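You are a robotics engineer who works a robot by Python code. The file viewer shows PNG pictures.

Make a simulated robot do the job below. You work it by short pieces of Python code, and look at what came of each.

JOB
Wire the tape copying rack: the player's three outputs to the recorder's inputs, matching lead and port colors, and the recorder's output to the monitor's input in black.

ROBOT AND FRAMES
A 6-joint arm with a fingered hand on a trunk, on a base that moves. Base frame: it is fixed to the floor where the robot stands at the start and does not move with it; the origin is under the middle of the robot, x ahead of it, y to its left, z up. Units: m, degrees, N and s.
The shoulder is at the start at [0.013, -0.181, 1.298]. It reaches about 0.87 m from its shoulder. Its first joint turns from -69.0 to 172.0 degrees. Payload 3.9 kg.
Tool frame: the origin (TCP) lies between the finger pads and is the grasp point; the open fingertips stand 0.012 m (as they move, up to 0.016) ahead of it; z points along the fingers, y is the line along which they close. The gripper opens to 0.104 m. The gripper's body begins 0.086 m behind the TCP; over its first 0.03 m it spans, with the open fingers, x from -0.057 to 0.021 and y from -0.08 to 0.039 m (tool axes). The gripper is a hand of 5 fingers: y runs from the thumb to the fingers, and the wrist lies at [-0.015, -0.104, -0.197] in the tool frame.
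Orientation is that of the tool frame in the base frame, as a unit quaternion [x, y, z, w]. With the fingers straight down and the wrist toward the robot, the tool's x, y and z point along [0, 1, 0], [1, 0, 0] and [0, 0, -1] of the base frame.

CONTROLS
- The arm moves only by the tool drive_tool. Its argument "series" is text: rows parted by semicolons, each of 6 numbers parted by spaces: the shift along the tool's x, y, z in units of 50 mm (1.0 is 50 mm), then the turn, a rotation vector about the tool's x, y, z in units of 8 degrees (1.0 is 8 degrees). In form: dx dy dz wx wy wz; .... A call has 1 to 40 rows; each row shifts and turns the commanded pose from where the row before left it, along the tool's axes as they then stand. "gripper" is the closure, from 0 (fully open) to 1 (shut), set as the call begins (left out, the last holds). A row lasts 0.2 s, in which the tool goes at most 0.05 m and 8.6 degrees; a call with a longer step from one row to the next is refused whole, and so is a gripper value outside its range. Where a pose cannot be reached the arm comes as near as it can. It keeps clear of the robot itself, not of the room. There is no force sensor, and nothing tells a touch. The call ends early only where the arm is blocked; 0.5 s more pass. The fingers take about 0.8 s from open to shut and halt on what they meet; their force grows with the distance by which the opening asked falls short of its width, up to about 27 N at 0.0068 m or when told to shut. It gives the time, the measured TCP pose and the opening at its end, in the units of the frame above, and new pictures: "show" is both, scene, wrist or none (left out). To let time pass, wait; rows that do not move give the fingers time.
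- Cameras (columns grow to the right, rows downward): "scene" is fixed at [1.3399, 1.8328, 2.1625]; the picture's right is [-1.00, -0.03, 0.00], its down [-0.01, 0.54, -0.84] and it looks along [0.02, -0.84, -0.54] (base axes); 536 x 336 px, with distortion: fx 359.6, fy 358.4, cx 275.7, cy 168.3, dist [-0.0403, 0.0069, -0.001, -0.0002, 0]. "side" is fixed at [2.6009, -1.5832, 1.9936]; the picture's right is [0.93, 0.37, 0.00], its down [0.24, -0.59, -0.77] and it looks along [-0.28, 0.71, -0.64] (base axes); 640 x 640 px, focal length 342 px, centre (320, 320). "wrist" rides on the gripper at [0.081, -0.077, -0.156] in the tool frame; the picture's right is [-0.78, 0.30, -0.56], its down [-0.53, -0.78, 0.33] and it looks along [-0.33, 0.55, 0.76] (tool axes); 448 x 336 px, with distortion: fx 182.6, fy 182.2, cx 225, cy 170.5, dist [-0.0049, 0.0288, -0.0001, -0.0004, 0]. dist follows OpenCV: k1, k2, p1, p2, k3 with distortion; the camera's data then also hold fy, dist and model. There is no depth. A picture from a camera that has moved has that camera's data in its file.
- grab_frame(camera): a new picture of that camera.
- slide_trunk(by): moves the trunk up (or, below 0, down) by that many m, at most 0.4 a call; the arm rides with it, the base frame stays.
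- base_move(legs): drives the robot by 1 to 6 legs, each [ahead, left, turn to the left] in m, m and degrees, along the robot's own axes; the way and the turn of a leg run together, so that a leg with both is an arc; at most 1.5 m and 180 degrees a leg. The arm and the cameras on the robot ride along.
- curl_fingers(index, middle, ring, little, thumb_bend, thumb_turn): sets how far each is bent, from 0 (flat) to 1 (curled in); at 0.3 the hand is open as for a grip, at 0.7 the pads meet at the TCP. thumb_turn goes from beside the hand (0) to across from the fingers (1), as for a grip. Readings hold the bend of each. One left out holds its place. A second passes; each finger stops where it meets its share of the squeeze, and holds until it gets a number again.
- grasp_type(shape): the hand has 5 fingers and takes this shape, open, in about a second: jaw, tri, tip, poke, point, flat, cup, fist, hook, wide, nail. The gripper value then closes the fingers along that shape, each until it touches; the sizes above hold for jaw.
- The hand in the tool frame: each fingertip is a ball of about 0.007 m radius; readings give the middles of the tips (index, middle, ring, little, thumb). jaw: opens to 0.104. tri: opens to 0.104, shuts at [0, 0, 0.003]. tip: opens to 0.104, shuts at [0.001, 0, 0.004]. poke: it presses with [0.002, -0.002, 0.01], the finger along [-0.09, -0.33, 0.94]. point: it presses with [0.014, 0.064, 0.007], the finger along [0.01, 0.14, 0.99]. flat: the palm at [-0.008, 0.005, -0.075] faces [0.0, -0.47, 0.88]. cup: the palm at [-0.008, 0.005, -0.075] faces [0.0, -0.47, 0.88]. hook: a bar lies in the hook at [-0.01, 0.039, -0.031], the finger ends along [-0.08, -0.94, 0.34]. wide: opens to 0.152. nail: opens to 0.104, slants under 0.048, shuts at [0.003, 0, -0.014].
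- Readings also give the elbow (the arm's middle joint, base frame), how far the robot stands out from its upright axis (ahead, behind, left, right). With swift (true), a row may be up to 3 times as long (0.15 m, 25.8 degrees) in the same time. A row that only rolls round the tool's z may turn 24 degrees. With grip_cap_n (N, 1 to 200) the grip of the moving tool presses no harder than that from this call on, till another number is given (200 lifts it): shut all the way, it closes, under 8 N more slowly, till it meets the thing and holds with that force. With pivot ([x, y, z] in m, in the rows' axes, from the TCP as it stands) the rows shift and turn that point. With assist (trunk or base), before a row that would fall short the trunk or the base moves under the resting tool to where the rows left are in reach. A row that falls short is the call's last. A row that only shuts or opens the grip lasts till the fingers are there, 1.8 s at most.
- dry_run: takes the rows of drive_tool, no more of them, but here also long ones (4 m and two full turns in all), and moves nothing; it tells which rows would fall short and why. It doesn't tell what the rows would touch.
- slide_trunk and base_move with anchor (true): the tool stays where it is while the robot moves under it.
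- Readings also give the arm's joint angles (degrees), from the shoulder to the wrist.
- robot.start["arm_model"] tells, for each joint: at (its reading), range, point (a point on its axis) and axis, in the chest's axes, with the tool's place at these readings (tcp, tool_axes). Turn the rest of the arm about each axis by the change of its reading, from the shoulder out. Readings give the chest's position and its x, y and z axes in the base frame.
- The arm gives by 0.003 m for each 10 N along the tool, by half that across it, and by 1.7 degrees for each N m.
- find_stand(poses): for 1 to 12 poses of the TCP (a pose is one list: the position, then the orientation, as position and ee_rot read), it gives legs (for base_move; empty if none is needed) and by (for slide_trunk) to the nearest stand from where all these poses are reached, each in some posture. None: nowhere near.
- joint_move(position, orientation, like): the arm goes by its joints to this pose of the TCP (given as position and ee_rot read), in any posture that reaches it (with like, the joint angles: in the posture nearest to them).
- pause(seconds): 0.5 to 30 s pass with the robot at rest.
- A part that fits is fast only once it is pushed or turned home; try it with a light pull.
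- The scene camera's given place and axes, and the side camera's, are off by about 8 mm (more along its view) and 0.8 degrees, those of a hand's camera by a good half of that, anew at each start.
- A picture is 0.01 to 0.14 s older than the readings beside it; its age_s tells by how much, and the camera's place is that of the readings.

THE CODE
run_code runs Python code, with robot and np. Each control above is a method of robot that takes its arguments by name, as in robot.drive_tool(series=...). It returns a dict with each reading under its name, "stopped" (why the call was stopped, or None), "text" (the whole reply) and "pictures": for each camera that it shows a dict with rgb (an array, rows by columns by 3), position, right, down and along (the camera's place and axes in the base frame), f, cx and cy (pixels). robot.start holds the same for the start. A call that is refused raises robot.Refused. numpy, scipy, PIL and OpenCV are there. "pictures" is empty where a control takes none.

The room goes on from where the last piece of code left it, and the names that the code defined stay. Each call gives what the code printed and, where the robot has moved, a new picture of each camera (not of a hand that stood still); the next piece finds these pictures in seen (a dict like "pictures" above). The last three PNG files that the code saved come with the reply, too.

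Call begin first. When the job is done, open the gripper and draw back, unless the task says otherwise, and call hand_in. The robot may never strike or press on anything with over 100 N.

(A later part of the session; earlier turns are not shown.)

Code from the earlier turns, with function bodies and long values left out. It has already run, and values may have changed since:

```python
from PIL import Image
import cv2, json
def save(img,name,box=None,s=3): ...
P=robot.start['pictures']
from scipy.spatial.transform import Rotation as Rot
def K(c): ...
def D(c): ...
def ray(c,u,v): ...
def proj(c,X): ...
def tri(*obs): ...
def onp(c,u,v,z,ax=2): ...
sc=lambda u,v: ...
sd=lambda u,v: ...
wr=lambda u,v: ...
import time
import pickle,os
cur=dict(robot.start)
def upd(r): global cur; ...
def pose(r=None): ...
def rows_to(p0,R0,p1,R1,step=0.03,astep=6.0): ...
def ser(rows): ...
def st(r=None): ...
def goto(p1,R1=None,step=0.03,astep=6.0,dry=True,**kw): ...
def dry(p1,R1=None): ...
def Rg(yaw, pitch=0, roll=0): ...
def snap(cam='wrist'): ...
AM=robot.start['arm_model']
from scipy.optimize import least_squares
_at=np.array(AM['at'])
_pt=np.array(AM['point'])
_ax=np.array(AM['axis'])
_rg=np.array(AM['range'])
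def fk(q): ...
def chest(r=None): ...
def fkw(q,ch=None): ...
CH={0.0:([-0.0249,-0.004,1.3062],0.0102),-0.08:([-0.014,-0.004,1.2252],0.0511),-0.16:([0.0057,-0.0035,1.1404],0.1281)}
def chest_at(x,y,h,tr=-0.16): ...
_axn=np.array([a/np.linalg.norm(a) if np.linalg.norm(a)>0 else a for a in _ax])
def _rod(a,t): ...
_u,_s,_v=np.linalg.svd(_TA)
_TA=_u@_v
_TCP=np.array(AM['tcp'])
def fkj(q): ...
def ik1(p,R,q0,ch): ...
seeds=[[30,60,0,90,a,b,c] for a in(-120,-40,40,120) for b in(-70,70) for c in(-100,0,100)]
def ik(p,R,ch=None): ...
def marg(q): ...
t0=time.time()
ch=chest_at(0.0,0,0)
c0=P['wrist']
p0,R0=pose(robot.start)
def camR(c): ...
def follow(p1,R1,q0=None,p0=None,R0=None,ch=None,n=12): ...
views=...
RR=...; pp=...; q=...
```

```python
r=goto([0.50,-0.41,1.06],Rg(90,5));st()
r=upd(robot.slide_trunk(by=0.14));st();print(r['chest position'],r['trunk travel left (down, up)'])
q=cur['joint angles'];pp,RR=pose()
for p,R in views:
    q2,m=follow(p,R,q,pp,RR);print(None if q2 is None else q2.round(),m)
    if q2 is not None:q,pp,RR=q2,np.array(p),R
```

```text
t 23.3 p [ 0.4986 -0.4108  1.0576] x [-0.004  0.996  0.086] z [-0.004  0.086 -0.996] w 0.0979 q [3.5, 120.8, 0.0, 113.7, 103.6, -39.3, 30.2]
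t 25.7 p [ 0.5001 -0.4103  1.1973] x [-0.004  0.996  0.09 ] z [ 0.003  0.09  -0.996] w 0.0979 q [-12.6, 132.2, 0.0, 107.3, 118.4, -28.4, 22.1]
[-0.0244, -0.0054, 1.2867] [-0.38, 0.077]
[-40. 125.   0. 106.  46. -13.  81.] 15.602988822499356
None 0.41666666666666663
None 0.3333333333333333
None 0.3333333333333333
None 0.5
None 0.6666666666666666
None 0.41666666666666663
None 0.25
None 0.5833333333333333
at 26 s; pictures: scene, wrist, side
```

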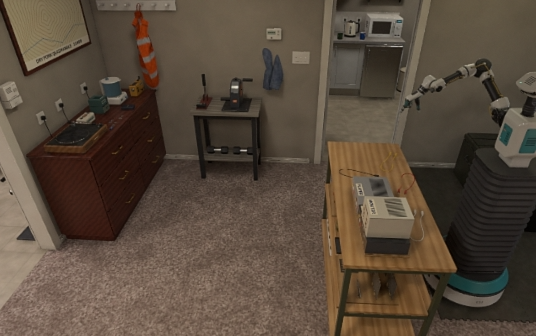

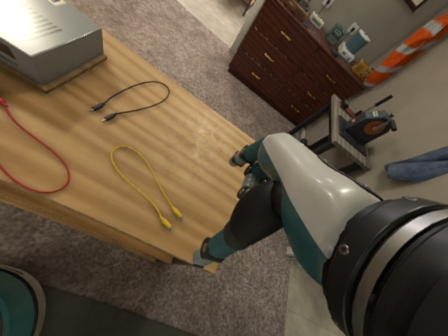

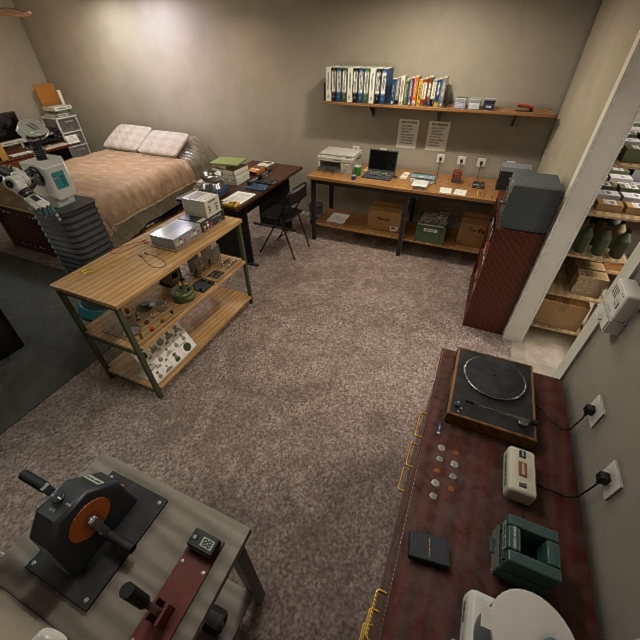

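```python
seeds=[[a0,a1,0,90,a,b,c] for a0,a1 in((30,20),(-30,130)) for a,b,c in((60,-70,20),(-60,-70,60),(120,70,-120),(-120,70,-150),(-120,70,140),(0,-50,-140),(0,50,0),(0,-50,140),(120,-60,-20))]
def cond(q):
    J=fkj(q)[3];return np.linalg.svd(J,compute_uv=False)[-1]
def score(q): return min(marg(q)/30,cond(q)/0.08)
t0=time.time();res=[]
for tr in (0.0,-0.16):
  for h in (90,120,150,180,210,240):
    for bx in (1.38,1.52):
      for dy in (-0.6,-0.4,-0.2,0,0.2):
        ch=chest_at(bx,0.25+dy,h,tr)
        if np.linalg.norm(ch[0]+ch[1]@_pt[1]-np.array([1.06,0.146,1.06]))>0.66: continue
        for q in ik([0.95,0.25,0.89],Rg(180,35),ch):
            res.append((score(q),tr,h,bx,dy,q.round().tolist(),round(marg(q)),round(cond(q),3),fkw(q,ch)[2][3].round(2)))
res.sort(key=lambda r:-r[0])
for r in res[:25]:print(r)
print(time.time()-t0)
```

```text
(np.float64(1.207322354991841), 0.0, 180, 1.38, -0.4, [-6.0, 15.0, 0.0, 108.0, -27.0, -73.0, 109.0], 36, np.float64(0.12), array([1.37, 0.12, 0.98]))
(np.float64(1.1584036778474913), 0.0, 180, 1.38, -0.6, [-10.0, 48.0, 0.0, 89.0, 1.0, -54.0, 122.0], 50, np.float64(0.093), array([1.38, 0.08, 1.08]))
(np.float64(1.1494785630559083), -0.16, 180, 1.52, -0.6, [32.0, 43.0, 0.0, 85.0, 6.0, -77.0, 96.0], 38, np.float64(0.092), array([1.35, 0.06, 0.92]))
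(np.float64(1.08118413439794), 0.0, 180, 1.52, -0.6, [28.0, 30.0, 0.0, 54.0, -10.0, -48.0, 100.0], 52, np.float64(0.086), array([ 1.35, -0.  ,  1.06]))
(np.float64(1.0697506199248223), 0.0, 180, 1.52, -0.4, [19.0, 9.0, 0.0, 78.0, -31.0, -66.0, 107.0], 32, np.float64(0.12), array([1.37, 0.08, 1.  ]))
(np.float64(0.9694443141357024), -0.16, 150, 1.38, -0.6, [42.0, 6.0, 0.0, 90.0, -11.0, -79.0, 68.0], 29, np.float64(0.14), array([ 1.26, -0.03,  0.88]))
(np.float64(0.9126442474675104), 0.0, 150, 1.38, -0.6, [32.0, 4.0, 0.0, 62.0, -17.0, -48.0, 78.0], 27, np.float64(0.101), array([ 1.3 , -0.07,  1.03]))
(np.float64(0.7741496870903376), 0.0, 210, 1.38, -0.2, [-22.0, 4.0, 0.0, 121.0, -45.0, -92.0, 129.0], 23, np.float64(0.11), array([1.35, 0.27, 0.98]))
(np.float64(0.7571096691498946), 0.0, 210, 1.52, -0.2, [-1.0, 16.0, 0.0, 100.0, -33.0, -92.0, 130.0], 23, np.float64(0.127), array([1.35, 0.27, 0.98]))
(np.float64(0.6970335185150878), -0.16, 180, 1.52, -0.4, [32.0, 13.0, 0.0, 103.0, -24.0, -94.0, 91.0], 21, np.float64(0.122), array([1.31, 0.11, 0.85]))
(np.float64(0.6612700661084779), -0.16, 150, 1.52, -0.6, [64.0, -3.0, 0.0, 48.0, -23.0, -61.0, 77.0], 20, np.float64(0.085), array([ 1.31, -0.04,  0.97]))
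(np.float64(0.5560485406780643), 0.0, 180, 1.52, -0.2, [17.0, -6.0, 0.0, 95.0, 136.0, 79.0, -82.0], 17, np.float64(0.129), array([1.38, 0.2 , 0.99]))
(np.float64(0.5500694411693786), -0.16, 180, 1.52, -0.6, [-42.0, 130.0, 0.0, 71.0, -106.0, 28.0, -40.0], 17, np.float64(0.049), array([1.29, 0.08, 1.25]))
(np.float64(0.48302648838801804), 0.0, 210, 1.52, 0, [16.0, -2.0, 0.0, 99.0, 129.0, 101.0, -64.0], 14, np.float64(0.132), array([1.32, 0.33, 0.99]))
(np.float64(0.43692954684585744), -0.16, 180, 1.38, -0.4, [8.0, 75.0, 0.0, 131.0, -151.0, 98.0, -46.0], 13, np.float64(0.044), array([1.31, 0.35, 1.04]))
(np.float64(0.4347475510030346), -0.16, 180, 1.52, -0.2, [31.0, -10.0, 0.0, 119.0, 132.0, 101.0, -104.0], 13, np.float64(0.093), array([1.32, 0.17, 0.84]))
(np.float64(0.41556122316577887), 0.0, 150, 1.52, -0.4, [37.0, -11.0, 0.0, 62.0, 146.0, 56.0, -97.0], 12, np.float64(0.094), array([1.38, 0.07, 1.05]))
(np.float64(0.39575255897033923), 0.0, 180, 1.38, -0.2, [-8.0, -11.0, 0.0, 124.0, 134.0, 78.0, -89.0], 12, np.float64(0.091), array([1.38, 0.17, 0.97]))
(np.float64(0.37041462724281565), 0.0, 210, 1.52, -0.4, [-36.0, 86.0, 0.0, 96.0, -153.0, 68.0, -12.0], 11, np.float64(0.036), array([1.24, 0.28, 1.26]))
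(np.float64(0.35387646984415483), 0.0, 210, 1.52, 0, [17.0, -12.0, 0.0, 78.0, -61.0, -90.0, 132.0], 11, np.float64(0.13), array([1.35, 0.28, 1.  ]))
(np.float64(0.3298387586876086), -0.16, 240, 1.52, 0, [-18.0, 112.0, 0.0, 120.0, -110.0, 100.0, 21.0], 15, np.float64(0.026), array([1.04, 0.38, 1.23]))
(np.float64(0.3013387345038912), -0.16, 180, 1.38, -0.4, [8.0, 28.0, 0.0, 134.0, -13.0, -106.0, 102.0], 9, np.float64(0.048), array([1.3 , 0.19, 0.84]))
(np.float64(0.29970266116861594), -0.16, 150, 1.52, -0.4, [45.0, -14.0, 0.0, 90.0, 149.0, 82.0, -113.0], 9, np.float64(0.136), array([1.34, 0.07, 0.89]))
(np.float64(0.26105265698229896), -0.16, 210, 1.52, -0.2, [-30.0, 139.0, 0.0, 118.0, -112.0, 69.0, 15.0], 8, np.float64(0.076), array([1.13, 0.28, 1.31]))
(np.float64(0.2566467417324617), -0.16, 180, 1.52, -0.6, [33.0, 60.0, 0.0, 78.0, -156.0, 71.0, -89.0], 8, np.float64(0.092), array([1.38, 0.12, 0.99]))
44.517847299575806
at 26 s; pictures: none, as the robot has not moved
```

```python
ch=chest_at(0,0,0,0.0)
for pitch in (0,35):
  for yaw in (-30,0,45,90,120):
    print('pitch',pitch,'yaw',yaw,' cols y=',[-0.6,-0.5,-0.4,-0.3,-0.2,-0.1,0,0.1])
    for x in (0.35,0.45,0.55,0.65):
        row=[]
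        for y in (-0.6,-0.5,-0.4,-0.3,-0.2,-0.1,0,0.1):
            q=ik1([x,y,0.86],Rg(yaw,pitch),[10,20,0,90,-20+yaw*0.6,-70,110-yaw],ch)
            row.append('  - ' if q is None else '%4.1f'%score(q))
        print('  ',x,' '.join(row))
```

```text
pitch 0 yaw -30  cols y= [-0.6, -0.5, -0.4, -0.3, -0.2, -0.1, 0, 0.1]
   0.35  0.5  0.1   -    -    -    -    -    - 
   0.45  0.6  0.4  0.2  0.0  0.0   -    -    - 
   0.55   -    -   0.2  0.5  0.4   -    -    - 
   0.65   -    -    -    -    -    -    -    - 
pitch 0 yaw 0  cols y= [-0.6, -0.5, -0.4, -0.3, -0.2, -0.1, 0, 0.1]
   0.35  1.0  0.6  0.4  0.5   -    -    -    - 
   0.45  1.1  0.8  0.6  0.5  0.1   -    -    - 
   0.55   -   0.7  0.9  0.6  0.3   -    -    - 
   0.65   -    -    -    -    -    -    -    - 
pitch 0 yaw 45  cols y= [-0.6, -0.5, -0.4, -0.3, -0.2, -0.1, 0, 0.1]
   0.35  0.5  0.7  0.9  0.8   -    -    -    - 
   0.45  1.2  1.4  1.2  0.8  0.1   -    -    - 
   0.55  0.6  1.3  1.2  0.8  0.3   -    -    - 
   0.65   -    -   0.6  0.8  0.4  0.2   -    - 
pitch 0 yaw 90  cols y= [-0.6, -0.5, -0.4, -0.3, -0.2, -0.1, 0, 0.1]
   0.35  0.1   -   0.5  0.6  0.5   -    -    - 
   0.45  0.8  1.1  1.3  1.1  0.6   -    -    - 
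   0.55   -   1.0  1.5  1.1  0.6  0.1   -    - 
   0.65   -    -   0.6  1.0  0.7  0.3  0.0   - 
pitch 0 yaw 120  cols y= [-0.6, -0.5, -0.4, -0.3, -0.2, -0.1, 0, 0.1]
   0.35  0.6  0.4  0.4  0.7  0.5   -    -    - 
   0.45  0.2  0.9  1.2  1.3  1.0  0.2   -    - 
   0.55   -   0.3  1.1  1.4  0.9  0.4   -    - 
   0.65   -    -    -   0.6  0.9  0.5  0.2   - 
pitch 35 yaw -30  cols y= [-0.6, -0.5, -0.4, -0.3, -0.2, -0.1, 0, 0.1]
   0.35  0.9  0.9  0.9  0.3   -    -    -    - 
   0.45  1.3  1.1  0.9  0.4   -    -    -    - 
   0.55  0.6  1.1  0.9  0.5  0.1   -    -    - 
   0.65   -    -    -    -    -    -    -    - 
pitch 35 yaw 0  cols y= [-0.6, -0.5, -0.4, -0.3, -0.2, -0.1, 0, 0.1]
   0.35  0.7  1.0  1.0  0.5   -    -    -    - 
   0.45  1.4  1.5  1.2  0.6   -    -    -    - 
   0.55  1.1  1.4  1.1  0.6  0.2   -    -    - 
   0.65   -   0.6  0.9  0.7  0.3  0.1   -    - 
pitch 35 yaw 45  cols y= [-0.6, -0.5, -0.4, -0.3, -0.2, -0.1, 0, 0.1]
   0.35  0.1   -   0.4  0.7  0.5   -    -    - 
   0.45  0.6  0.8  1.3  1.1  0.5   -    -    - 
   0.55  0.4  0.9  1.3  1.2  0.6  0.1   -    - 
   0.65   -   0.0  1.0  1.1  0.7  0.3   -    - 
pitch 35 yaw 90  cols y= [-0.6, -0.5, -0.4, -0.3, -0.2, -0.1, 0, 0.1]
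   0.35   -   0.7  0.5  0.7  0.7  0.6   -    - 
   0.45   -   0.6  1.0  1.2  1.2  0.7   -    - 
   0.55   -    -   0.7  1.1  1.2  0.7  0.2   - 
   0.65   -    -    -    -   0.8  0.7  0.4  0.1
pitch 35 yaw 120  cols y= [-0.6, -0.5, -0.4, -0.3, -0.2, -0.1, 0, 0.1]
   0.35   -   0.4  0.9  1.1  1.1  0.9  0.2   - 
   0.45   -    -   0.6  1.1  1.1  1.0  0.4   - 
   0.55   -    -    -   0.2  0.9  0.9  0.5  0.1
   0.65   -    -    -    -    -    -    -    -
at 26 s; pictures: none, as the robot has not moved
```

```python
def quat(R): return Rot.from_matrix(R).as_quat().tolist()
p=[0.5,-0.36,1.03];R=Rg(90,15)
q=ik1(p,R,[20,20,0,95,30,-80,30],chest());print(q,score(q))
r=upd(robot.joint_move(position=p,orientation=quat(R),like=q.tolist()));st()
views=[([0.53,-0.40,0.93],Rg(90,10)),([0.53,-0.40,0.92],Rg(60,25)),([0.52,-0.33,0.95],Rg(115,30)),([0.6,-0.28,0.93],Rg(90,0,0)),([0.56,-0.3,1.0],Rg(75,15,-15)),([0.56,-0.28,0.93],Rg(105,20,15)),([0.62,-0.24,0.92],Rg(90,35,0)),([0.52,-0.42,0.93],Rg(30,20,0)),([0.5,-0.45,0.93],Rg(0,35,0)),([0.5,-0.42,0.94],Rg(60,-15,0)),([0.5,-0.40,0.94],Rg(100,-20,0))]
q=cur['joint angles'];pp,RR=pose()
for p,R in views:
    q2,m=follow(p,R,q,pp,RR);print(None if q2 is None else (q2.round(),round(score(q2),2)),m)
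    if q2 is not None:q,pp,RR=q2,np.array(p),R
```

```text
[ 19.3019  47.265    0.     110.6148  55.6128 -81.8837  22.8662] 0.8933488692044387
t 32.2 p [ 0.4996 -0.3599  1.0297] x [0.001 0.967 0.255] z [ 0.     0.255 -0.967] w 0.0979 q [18.8, 46.4, 0.0, 111.2, 54.3, -82.0, 22.9]
(array([ 20.,  37.,   0.,  93.,  45., -74.,   6.]), np.float64(1.28)) 33.680311940772626
(array([ 11.,  37.,   0.,  99.,  34., -63.,  45.]), np.float64(1.36)) 41.94684547548988
(array([ 32.,  36.,   0.,  79.,  74., -89., -14.]), np.float64(0.88)) 26.361193092294158
(array([ 33.,   8.,   0.,  86.,   8., -81.,  -1.]), np.float64(1.03)) 27.572773695494647
(array([ 18.,  20.,   0., 111.,  16., -73.,  25.]), np.float64(1.1)) 31.855035077614975
(array([ 40.,  18.,   0.,  75.,  38., -97.,  -5.]), np.float64(0.59)) 17.846661214956256
(array([ 35.,  18.,   0.,  75.,  48., -72.,   8.]), np.float64(1.26)) 19.72663532273684
(array([ 14.,  26.,   0., 100.,   2., -80.,  69.]), np.float64(1.17)) 35.20021950917861
(array([  9.,  23.,   0., 101., -16., -79., 104.]), np.float64(1.2)) 35.59331378033596
(array([ 22.,  18.,   0.,  96., -11., -90.,  20.]), np.float64(0.84)) 25.196633424214298
(array([ 13.,  28.,   0., 108.,  16., -79., -10.]), np.float64(1.19)) 26.175041659324805
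at 32 s; pictures: scene, wrist, side
```

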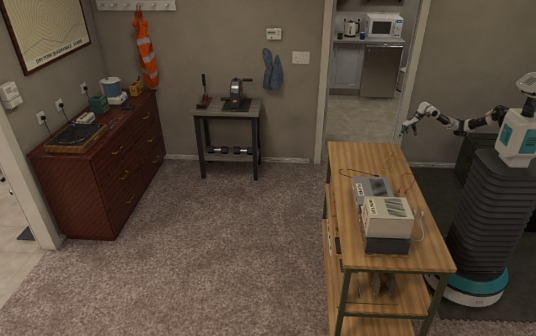

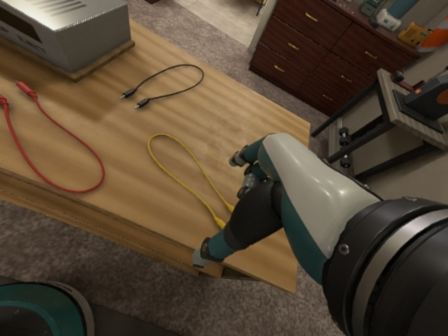

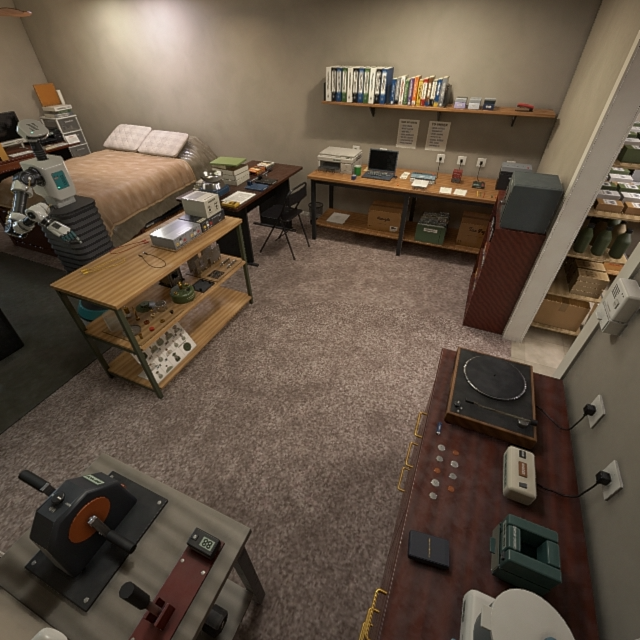

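```python
def snap(cam='wrist',n=1,wait=True):
    if wait: upd(robot.pause(seconds=0.5))
    cs=[robot.grab_frame(camera=cam)['pictures'][cam] for i in range(n)]
    c=dict(cs[-1]);c['rgb']=np.mean([x['rgb'] for x in cs],0).round().astype(np.uint8);c['tool']=pose();c['tips']=np.array(cur['fingertips']);c['q']=cur['joint angles']
    return c
upd(robot.drive_tool(series='0 0 0 0 0 0',gripper=0.7))
CAL=[snap(n=2)]
for p,R in views:
    goto(p,R);c=snap(n=2);CAL.append(c)
    pp,RR=pose();print((pp-p).round(4),np.degrees(Rot.from_matrix(R.T@RR).as_rotvec()).round(2),cur['joint angles'],cur['chest position'])
def sheet(ims,name,cols=3,s=1):
    h,w=ims[0].shape[:2];rows=(len(ims)+cols-1)//cols
    A=np.zeros((rows*h,cols*w,3),np.uint8)
    for i,im in enumerate(ims):A[i//cols*h:i//cols*h+h,i%cols*w:i%cols*w+w]=im
    save(A,name,None,s)
sheet([c['rgb'] for c in CAL],'a.png',3)
```

```text
[ 0.0011 -0.0009 -0.0012] [ 0.17  0.22 -0.07] [20.0, 36.3, 0.0, 93.0, 44.2, -74.0, 5.5] [-0.0238, -0.0034, 1.2849]
[-0.0003  0.0011  0.0011] [-0.18 -0.01  0.11] [10.5, 36.0, 0.0, 99.2, 32.1, -63.3, 44.7] [-0.0242, -0.0034, 1.2849]
[-0.0005  0.0008 -0.0004] [ 0.14  0.16 -0.08] [30.9, 35.6, 0.0, 79.8, 73.7, -88.2, -13.8] [-0.0226, -0.0047, 1.2832]
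[0.0011 0.001  0.0008] [-0.16  0.   -0.  ] [32.4, 7.3, 0.0, 85.4, 7.3, -79.5, -0.6] [-0.0237, -0.0034, 1.2847]
[-0.0011 -0.0029  0.0001] [-0.01 -0.22  0.09] [17.7, 18.8, 0.0, 110.7, 15.2, -72.6, 24.9] [-0.0243, -0.0033, 1.2835]
[0.0015 0.0018 0.0002] [-0.07  0.23 -0.26] [39.7, 17.3, 0.0, 75.0, 37.9, -96.4, -4.8] [-0.0226, -0.0033, 1.2852]
[-0.0019  0.0006 -0.0001] [ 0.1  -0.28 -0.31] [33.9, 17.1, 0.0, 75.5, 47.1, -71.4, 7.2] [-0.0229, -0.0033, 1.2852]
[-0.001   0.0004  0.0003] [-0.21 -0.01  0.56] [13.9, 24.7, 0.0, 100.1, 0.0, -79.4, 69.0] [-0.0246, -0.0045, 1.2847]
[-0.0001 -0.0009 -0.0013] [ 0.32  0.02 -0.26] [8.4, 22.1, 0.0, 100.3, -17.3, -77.9, 103.9] [-0.0248, -0.0043, 1.2847]
[ 0.0009 -0.0003  0.0005] [0.25 0.14 0.22] [22.0, 17.2, 0.0, 95.7, -11.9, -89.2, 20.1] [-0.024, -0.0046, 1.2841]
[0.0014 0.0011 0.0009] [-0.11 -0.38 -0.04] [13.1, 26.5, 0.0, 107.4, 13.9, -78.7, -10.7] [-0.025, -0.0045, 1.2859]
at 64 s; pictures: scene, wrist, side, a.png
```

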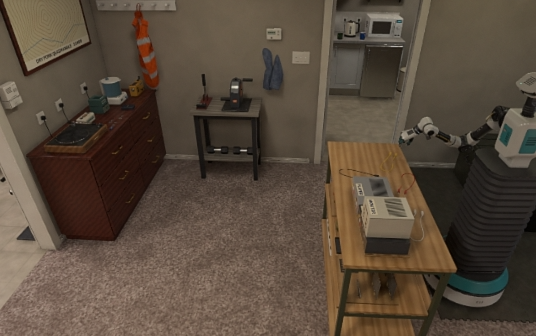

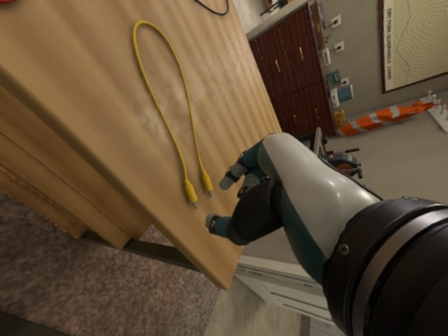

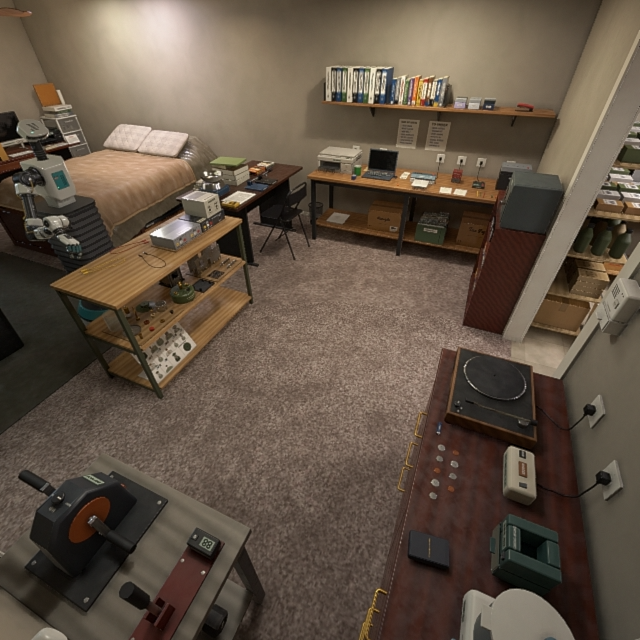

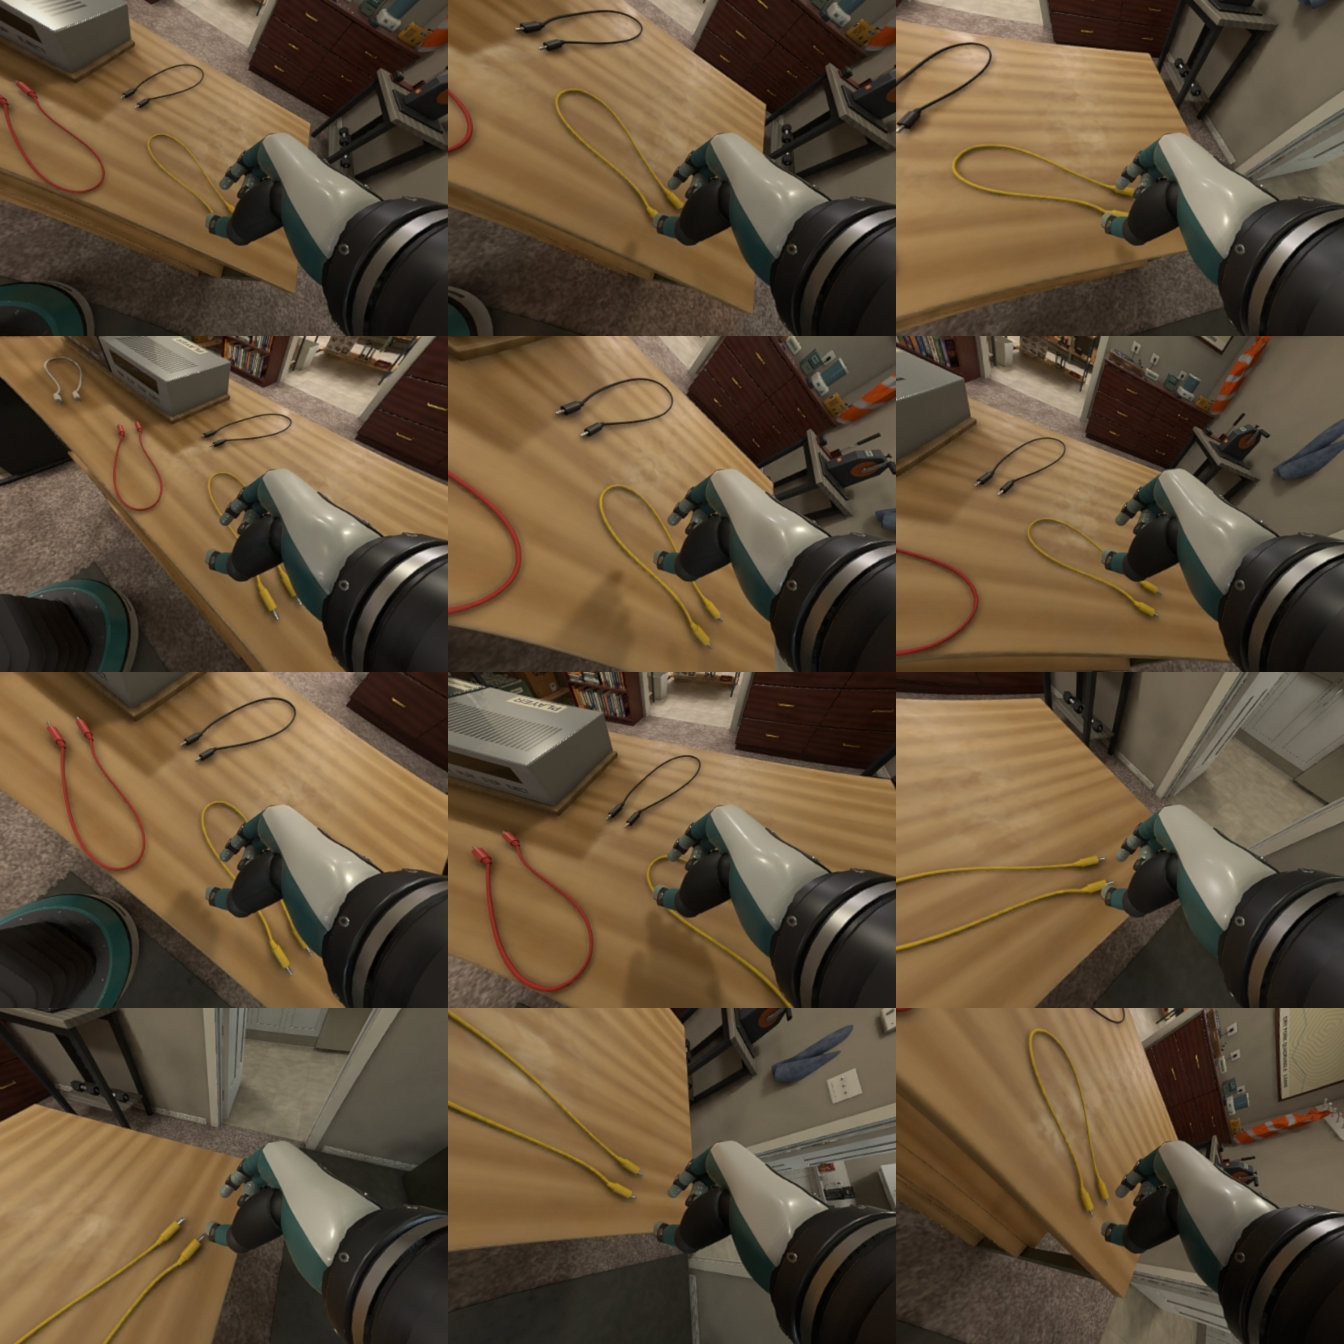

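```python
pickle.dump(CAL,open('cal.pkl','wb'))
# nominal camera in tool frame, averaged
Ts=np.array([c['tool'][1].T@(c['position']-c['tool'][0]) for c in CAL]);Rs=Rot.from_matrix([c['tool'][1].T@camR(c) for c in CAL])
tN=Ts.mean(0);RN=Rs.mean().as_matrix();print(tN,Ts.std(0),np.degrees((Rs.mean().inv()*Rs).as_rotvec()).std(0))
mask=np.full((336,448),255,np.uint8)
cv2.fillPoly(mask,[np.array([[200,205],[215,165],[260,128],[300,128],[385,190],[448,190],[448,336],[335,336],[300,270],[275,245],[235,252],[200,238]])],0)
sift=cv2.SIFT_create(contrastThreshold=0.015)
def feats(c):
    g=cv2.resize(cv2.cvtColor(c['rgb'],cv2.COLOR_RGB2GRAY),None,fx=2,fy=2,interpolation=cv2.INTER_CUBIC)
    k,d=sift.detectAndCompute(g,cv2.resize(mask,None,fx=2,fy=2,interpolation=cv2.INTER_NEAREST))
    uv=(np.array([x.pt for x in k])-0.25+0.5)/2-0.5
    return uv,d
def nrm(c,uv): 
    p=cv2.undistortPoints(np.array(uv,float).reshape(-1,1,2),K(c),D(c))[:,0];return np.c_[p,np.ones(len(p))]
F=[feats(c) for c in CAL];M=[]
bf=cv2.BFMatcher()
for i in range(len(CAL)):
  for j in range(i+1,len(CAL)):
    ms=[m for m,n in bf.knnMatch(F[i][1],F[j][1],k=2) if m.distance<0.75*n.distance]
    if not ms: continue
    a=nrm(CAL[i],F[i][0][[m.queryIdx for m in ms]]);b=nrm(CAL[j],F[j][0][[m.trainIdx for m in ms]])
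    for x,y in zip(a,b):M.append((i,j,x/np.linalg.norm(x),y/np.linalg.norm(y)))
I=np.array([m[0] for m in M]);J=np.array([m[1] for m in M]);A=np.array([m[2] for m in M]);B=np.array([m[3] for m in M])
CP=np.array([c['position'] for c in CAL]);CR=np.array([camR(c) for c in CAL])
def epi(x,sel=slice(None)):
    dR=Rot.from_rotvec(x[3:6]).as_matrix();n=len(CAL)
    e=x[6:].reshape(n,6)
    Pp=CP+CR@x[:3]+e[:,:3];Rr=Rot.from_rotvec(e[:,3:]).as_matrix()@CR@dR
    a=np.einsum('nij,nj->ni',Rr[I[sel]],A[sel]);b=np.einsum('nij,nj->ni',Rr[J[sel]],B[sel]);t=Pp[J[sel]]-Pp[I[sel]]
    num=np.einsum('ni,ni->n',np.cross(t,a),b)
    return num/np.sqrt((np.cross(t,a)**2).sum(1)+(np.cross(t,b)**2).sum(1))*182
x0=np.zeros(6+6*len(CAL));e=epi(x0);sel=np.abs(e)<4;print(len(e),sel.sum(),np.median(np.abs(e[sel])))
def f(x): return np.r_[epi(x,sel)/0.3,x[:3]/0.004,x[3:6]/0.008,(x[6:].reshape(-1,6)/np.array([3e-4]*3+[1.2e-3]*3)).ravel()]
s=least_squares(f,x0,loss='soft_l1');e=epi(s.x);sel=np.abs(e)<1;s=least_squares(f,s.x,loss='soft_l1')
cov=np.linalg.inv(s.jac.T@s.jac)
print(sel.sum(),np.median(np.abs(epi(s.x,sel))),s.x[:3],np.degrees(s.x[3:6]),np.sqrt(np.diag(cov))[:6]);print(s.x[6:].reshape(-1,6)*1000)
XC=s.x[:6].copy()
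save(CAL[10]['rgb'],'a.png',(140,130,220,210),10);save(CAL[4]['rgb'],'b.png',(90,40,190,120),10);save(CAL[6]['rgb'],'c.png',(30,30,120,100),10)
```

```text
[ 0.0816 -0.0776 -0.1554] [0.0006 0.0008 0.0004] [0.0591 0.0954 0.0624]
5366 3766 0.34295842747121025
3526 0.09347743413798111 [ 0.0043  0.0017 -0.0085] [-0.1848  0.1315  0.3021] [0.0004 0.0004 0.0006 0.0008 0.0008 0.0012]
[[ 0.5652  0.6822  0.2524  0.4722 -1.1325 -0.9211]
 [ 0.2613 -0.1925 -0.9253 -1.016  -0.2717 -0.0646]
 [-0.1506  0.2835 -0.1851 -0.285  -0.9089  0.7816]
 [-0.4819  0.0463  0.2246  0.5025  0.1875  0.0361]
 [-0.838  -0.0177  0.0815  1.238   1.1476  0.2176]
 [-1.0637 -0.1209 -0.1845 -0.1111 -0.7412 -0.0187]
 [ 0.1971 -0.1067 -0.2157 -1.0428 -0.4159 -2.0799]
 [ 0.8017 -0.0969 -0.8653 -0.4155 -0.137  -1.6131]
 [ 0.5546  1.3233  2.2161  1.3284  0.2973  3.6586]
 [-0.3796 -0.4179  2.494   0.7731  0.2569  0.8386]
 [-0.109   0.1092  0.0453 -0.566   1.348  -0.1105]
 [ 0.1398 -0.2528 -0.0331  0.8683  0.0941 -0.0796]]
at 64 s; pictures: a.png, b.png, c.png
```

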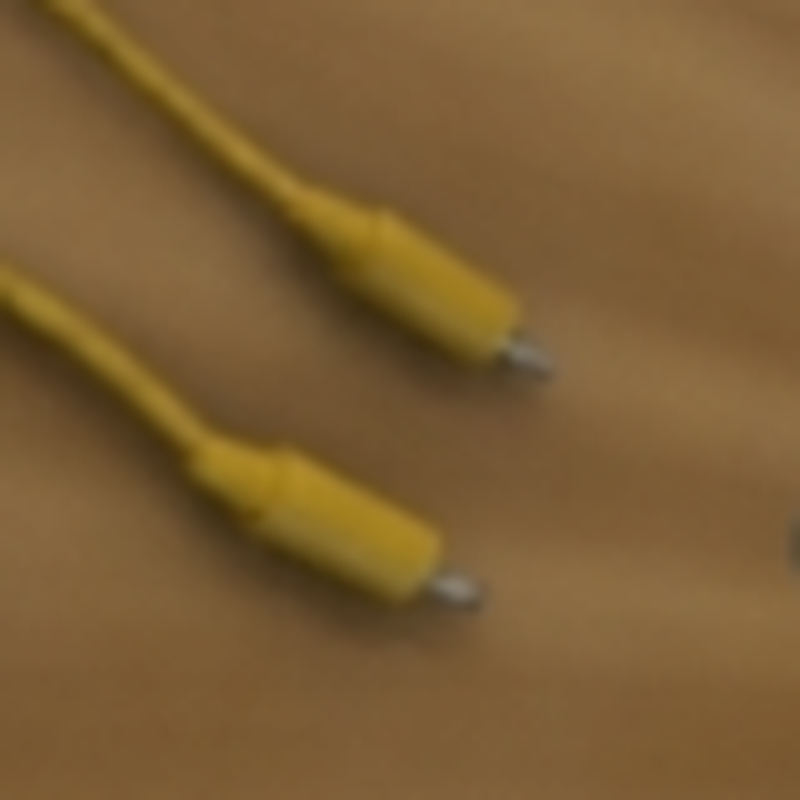

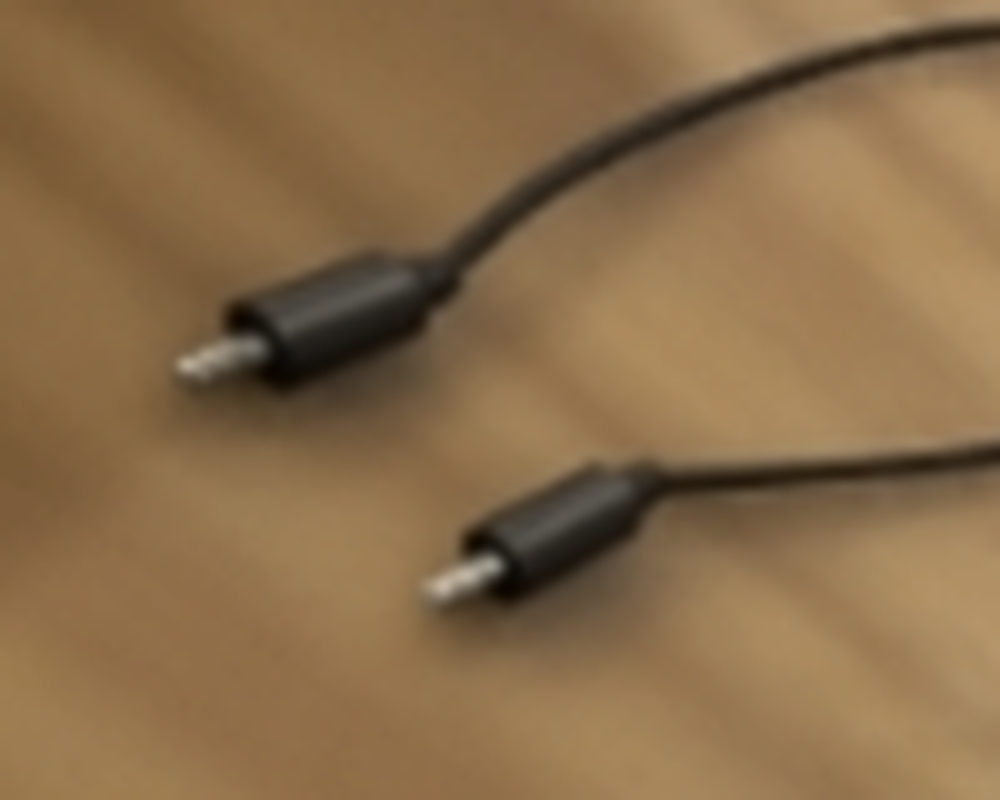

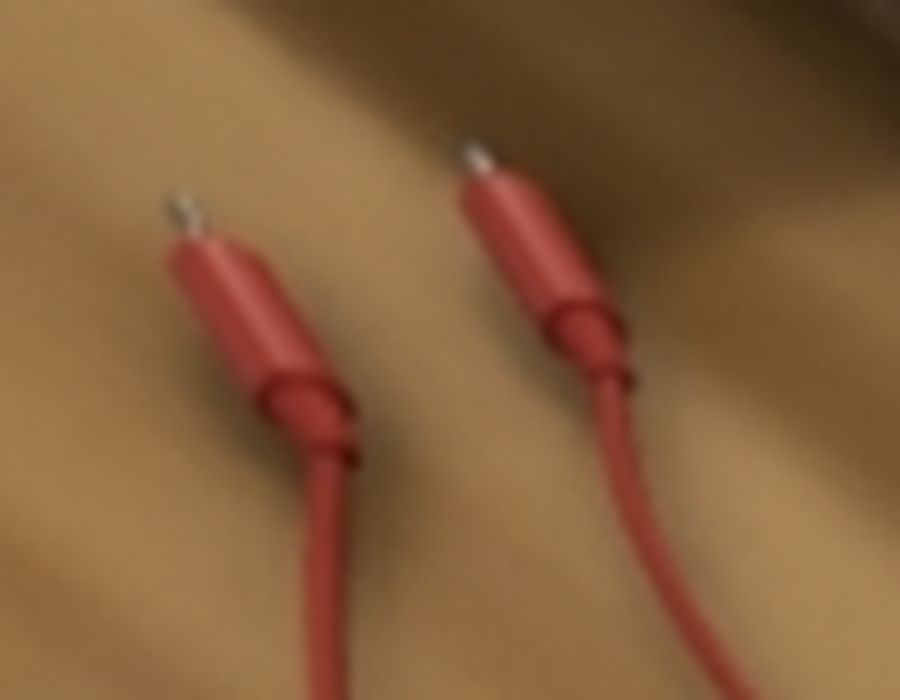

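```python
def fix(c,e=None):
    d=dict(c);R=camR(c);d['position']=c['position']+R@XC[:3];R2=R@Rot.from_rotvec(XC[3:6]).as_matrix()
    if e is not None: d['position']=d['position']+e[:3];R2=Rot.from_rotvec(e[3:]).as_matrix()@R2
    d['right'],d['down'],d['along']=R2.T;return d
CF=[fix(c,e) for c,e in zip(CAL,s.x[6:].reshape(-1,6))]
def toolcam(c):
    d=dict(c);d['position']=tN+RN@XC[:3];d['right'],d['down'],d['along']=(RN@Rot.from_rotvec(XC[3:6]).as_matrix()).T;return d
def zoom(c,box,s):
    x0,y0,x1,y1=box
    Mx=np.array([[1/s,0,x0],[0,1/s,y0]])
    return cv2.warpAffine(c['rgb'],Mx,(int((x1-x0)*s),int((y1-y0)*s)),flags=cv2.INTER_CUBIC|cv2.WARP_INVERSE_MAP)
def drawpts(im,uv,box,s,col=(255,0,0),r=2):
    for u,v in np.atleast_2d(uv): cv2.circle(im,(int(round((u-box[0])*s*16)),int(round((v-box[1])*s*16))),r*16,col,-1,cv2.LINE_AA,4)
def ball(c,X,r,n=40):
    d=np.array(X)-c['position'];d/=np.linalg.norm(d);a=np.cross(d,[0.3,0.5,0.1]);a/=np.linalg.norm(a);b=np.cross(d,a);t=np.linspace(0,2*np.pi,n)[:,None]
    return proj(c,X+r*(np.cos(t)*a+np.sin(t)*b))
tips=np.mean([c['tips'] for c in CAL],0);print(tips)
box=(190,160,260,245);im=zoom(CAL[5],box,10);tc=toolcam(CAL[5])
for k in (0,4): drawpts(im,ball(tc,tips[k],0.007),box,10)
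Image.fromarray(im).save('a.png')
def ortho(c,x0,x1,y0,y1,z,res=0.00025):
    xs=np.arange(x0,x1,res);ys=np.arange(y1,y0,-res);X,Y=np.meshgrid(xs,ys)
    Pn=np.c_[X.ravel(),Y.ravel(),np.full(X.size,z)]-c['position']
    Q=Pn@camR(c);x=Q[:,0]/Q[:,2];y=Q[:,1]/Q[:,2];k=D(c);r2=x*x+y*y;g=1+k[0]*r2+k[1]*r2*r2
    u=(x*g+2*k[2]*x*y+k[3]*(r2+2*x*x))*c['f']+c['cx'];v=(y*g+k[2]*(r2+2*y*y)+2*k[3]*x*y)*c.get('fy',c['f'])+c['cy']
    u[Q[:,2]<0]=-10
    return cv2.remap(c['rgb'],u.reshape(X.shape).astype(np.float32),v.reshape(X.shape).astype(np.float32),cv2.INTER_CUBIC)
sheet([ortho(CF[i],0.51,0.59,-0.5,-0.41,0.856) for i in (3,4,5,6,8,9,10,11)],'b.png',4)
Image.fromarray(ortho(CF[6],0.45,1.05,-0.6,0.1,0.852,0.0007)).save('c.png')
```

```text
[[-0.0002  0.0209  0.0042]
 [-0.0088 -0.0039 -0.0469]
 [-0.0249 -0.0065 -0.056 ]
 [-0.0375 -0.0079 -0.0618]
 [ 0.     -0.0235  0.0026]]
at 64 s; pictures: a.png, b.png, c.png
```

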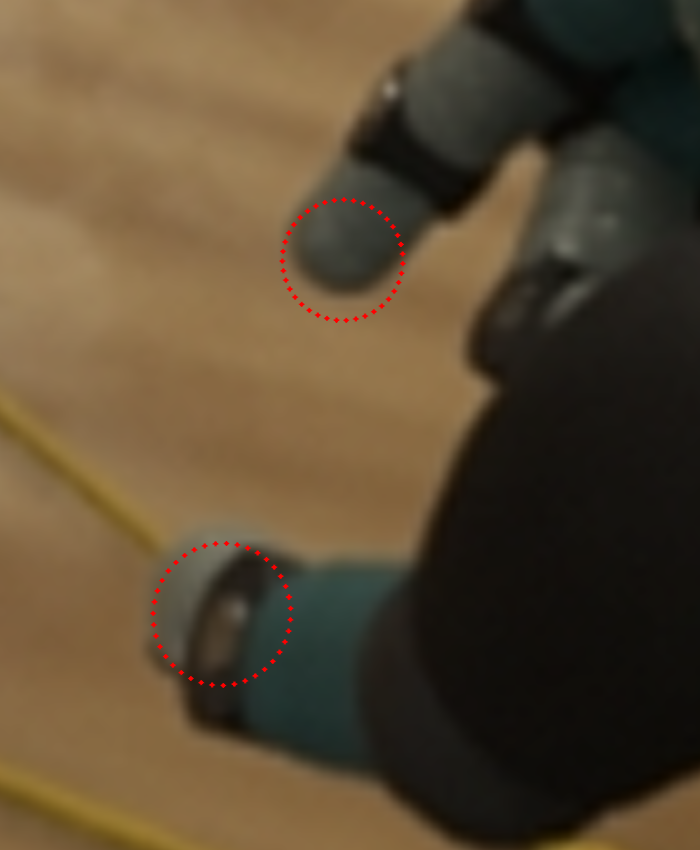

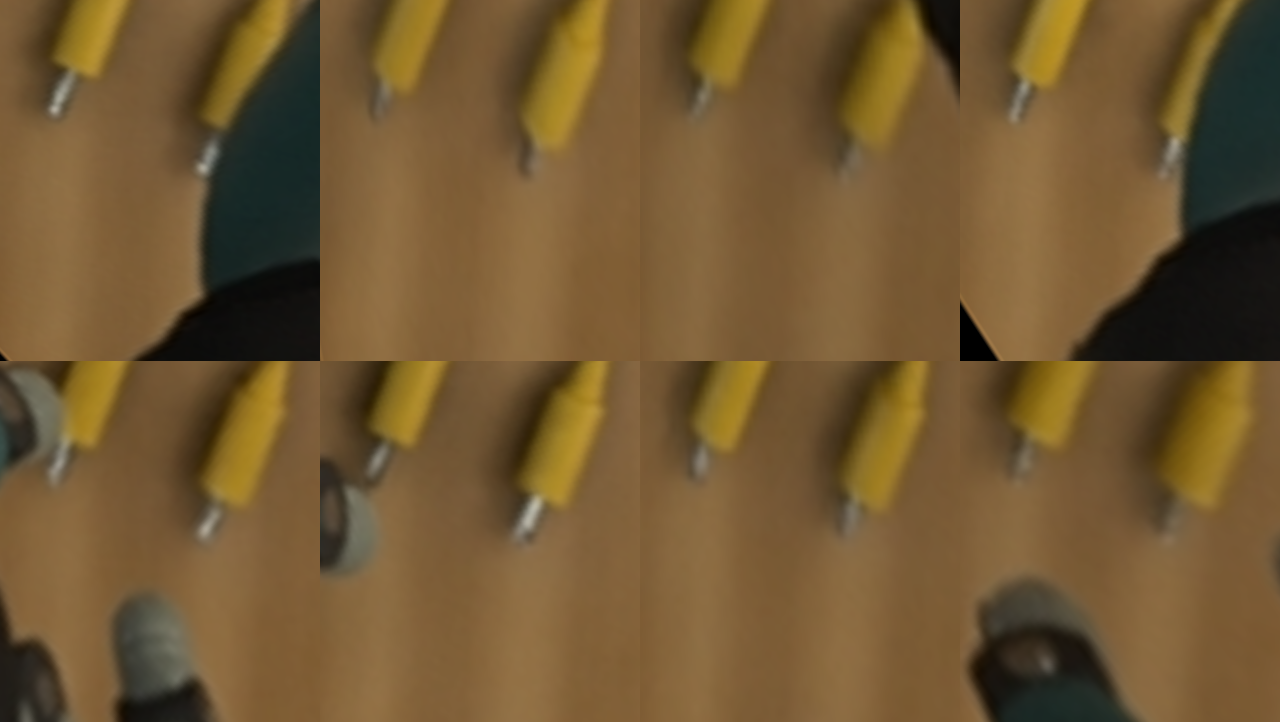

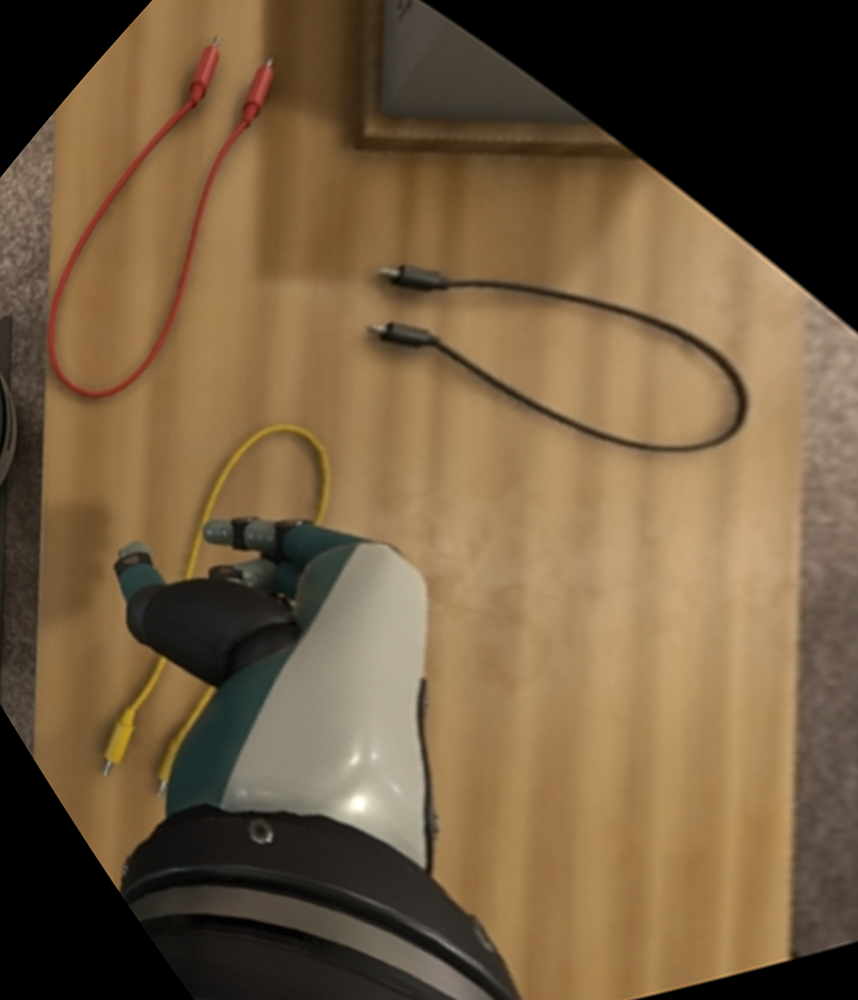

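```python
def base(): return np.array(cur['robot x, y, heading'],float)
def base_to(x,y,h=None,**kw):
    bx,by,bh=base();h=bh if h is None else h
    a=np.radians(bh);d=np.array([x-bx,y-by]);loc=np.array([np.cos(a)*d[0]+np.sin(a)*d[1],-np.sin(a)*d[0]+np.cos(a)*d[1]])
    dh=(h-bh+180)%360-180
    legs=[]
    if np.linalg.norm(loc)>0.003: legs.append([float(loc[0]),float(loc[1]),0.0])
    if abs(dh)>0.5: legs.append([0.0,0.0,float(dh)])
    r=upd(robot.base_move(legs=legs,**kw));print('base',r['robot x, y, heading'],'tcp',r['position']);return r
def go(p,R=None,**kw):
    if R is None:R=pose()[1]
    q,m=follow(p,R)
    if q is None: raise Exception('path fails at %.2f'%m)
    if cond(q)<0.035: raise Exception('near singular %s'%q.round())
    return goto(p,R,**kw)
go([0.47,-0.36,1.0],Rg(90,5))
base_to(0.07,0.52);st()
c=fix(snap(n=2));V=[c]
Image.fromarray(ortho(c,0.45,0.75,0.15,0.55,0.856,0.0005)).save('a.png')
```

```text
base [0.0708, 0.5103, 1.3] tcp [0.5398, 0.162, 1.0009]
t 69.5 p [0.5398 0.162  1.0009] x [-0.017  0.996  0.09 ] z [-0.001  0.09  -0.996] w 0.0315 q [12.3, 46.5, 0.0, 112.2, 46.7, -79.5, 19.4]
at 70 s; pictures: scene, wrist, side, a.png
```

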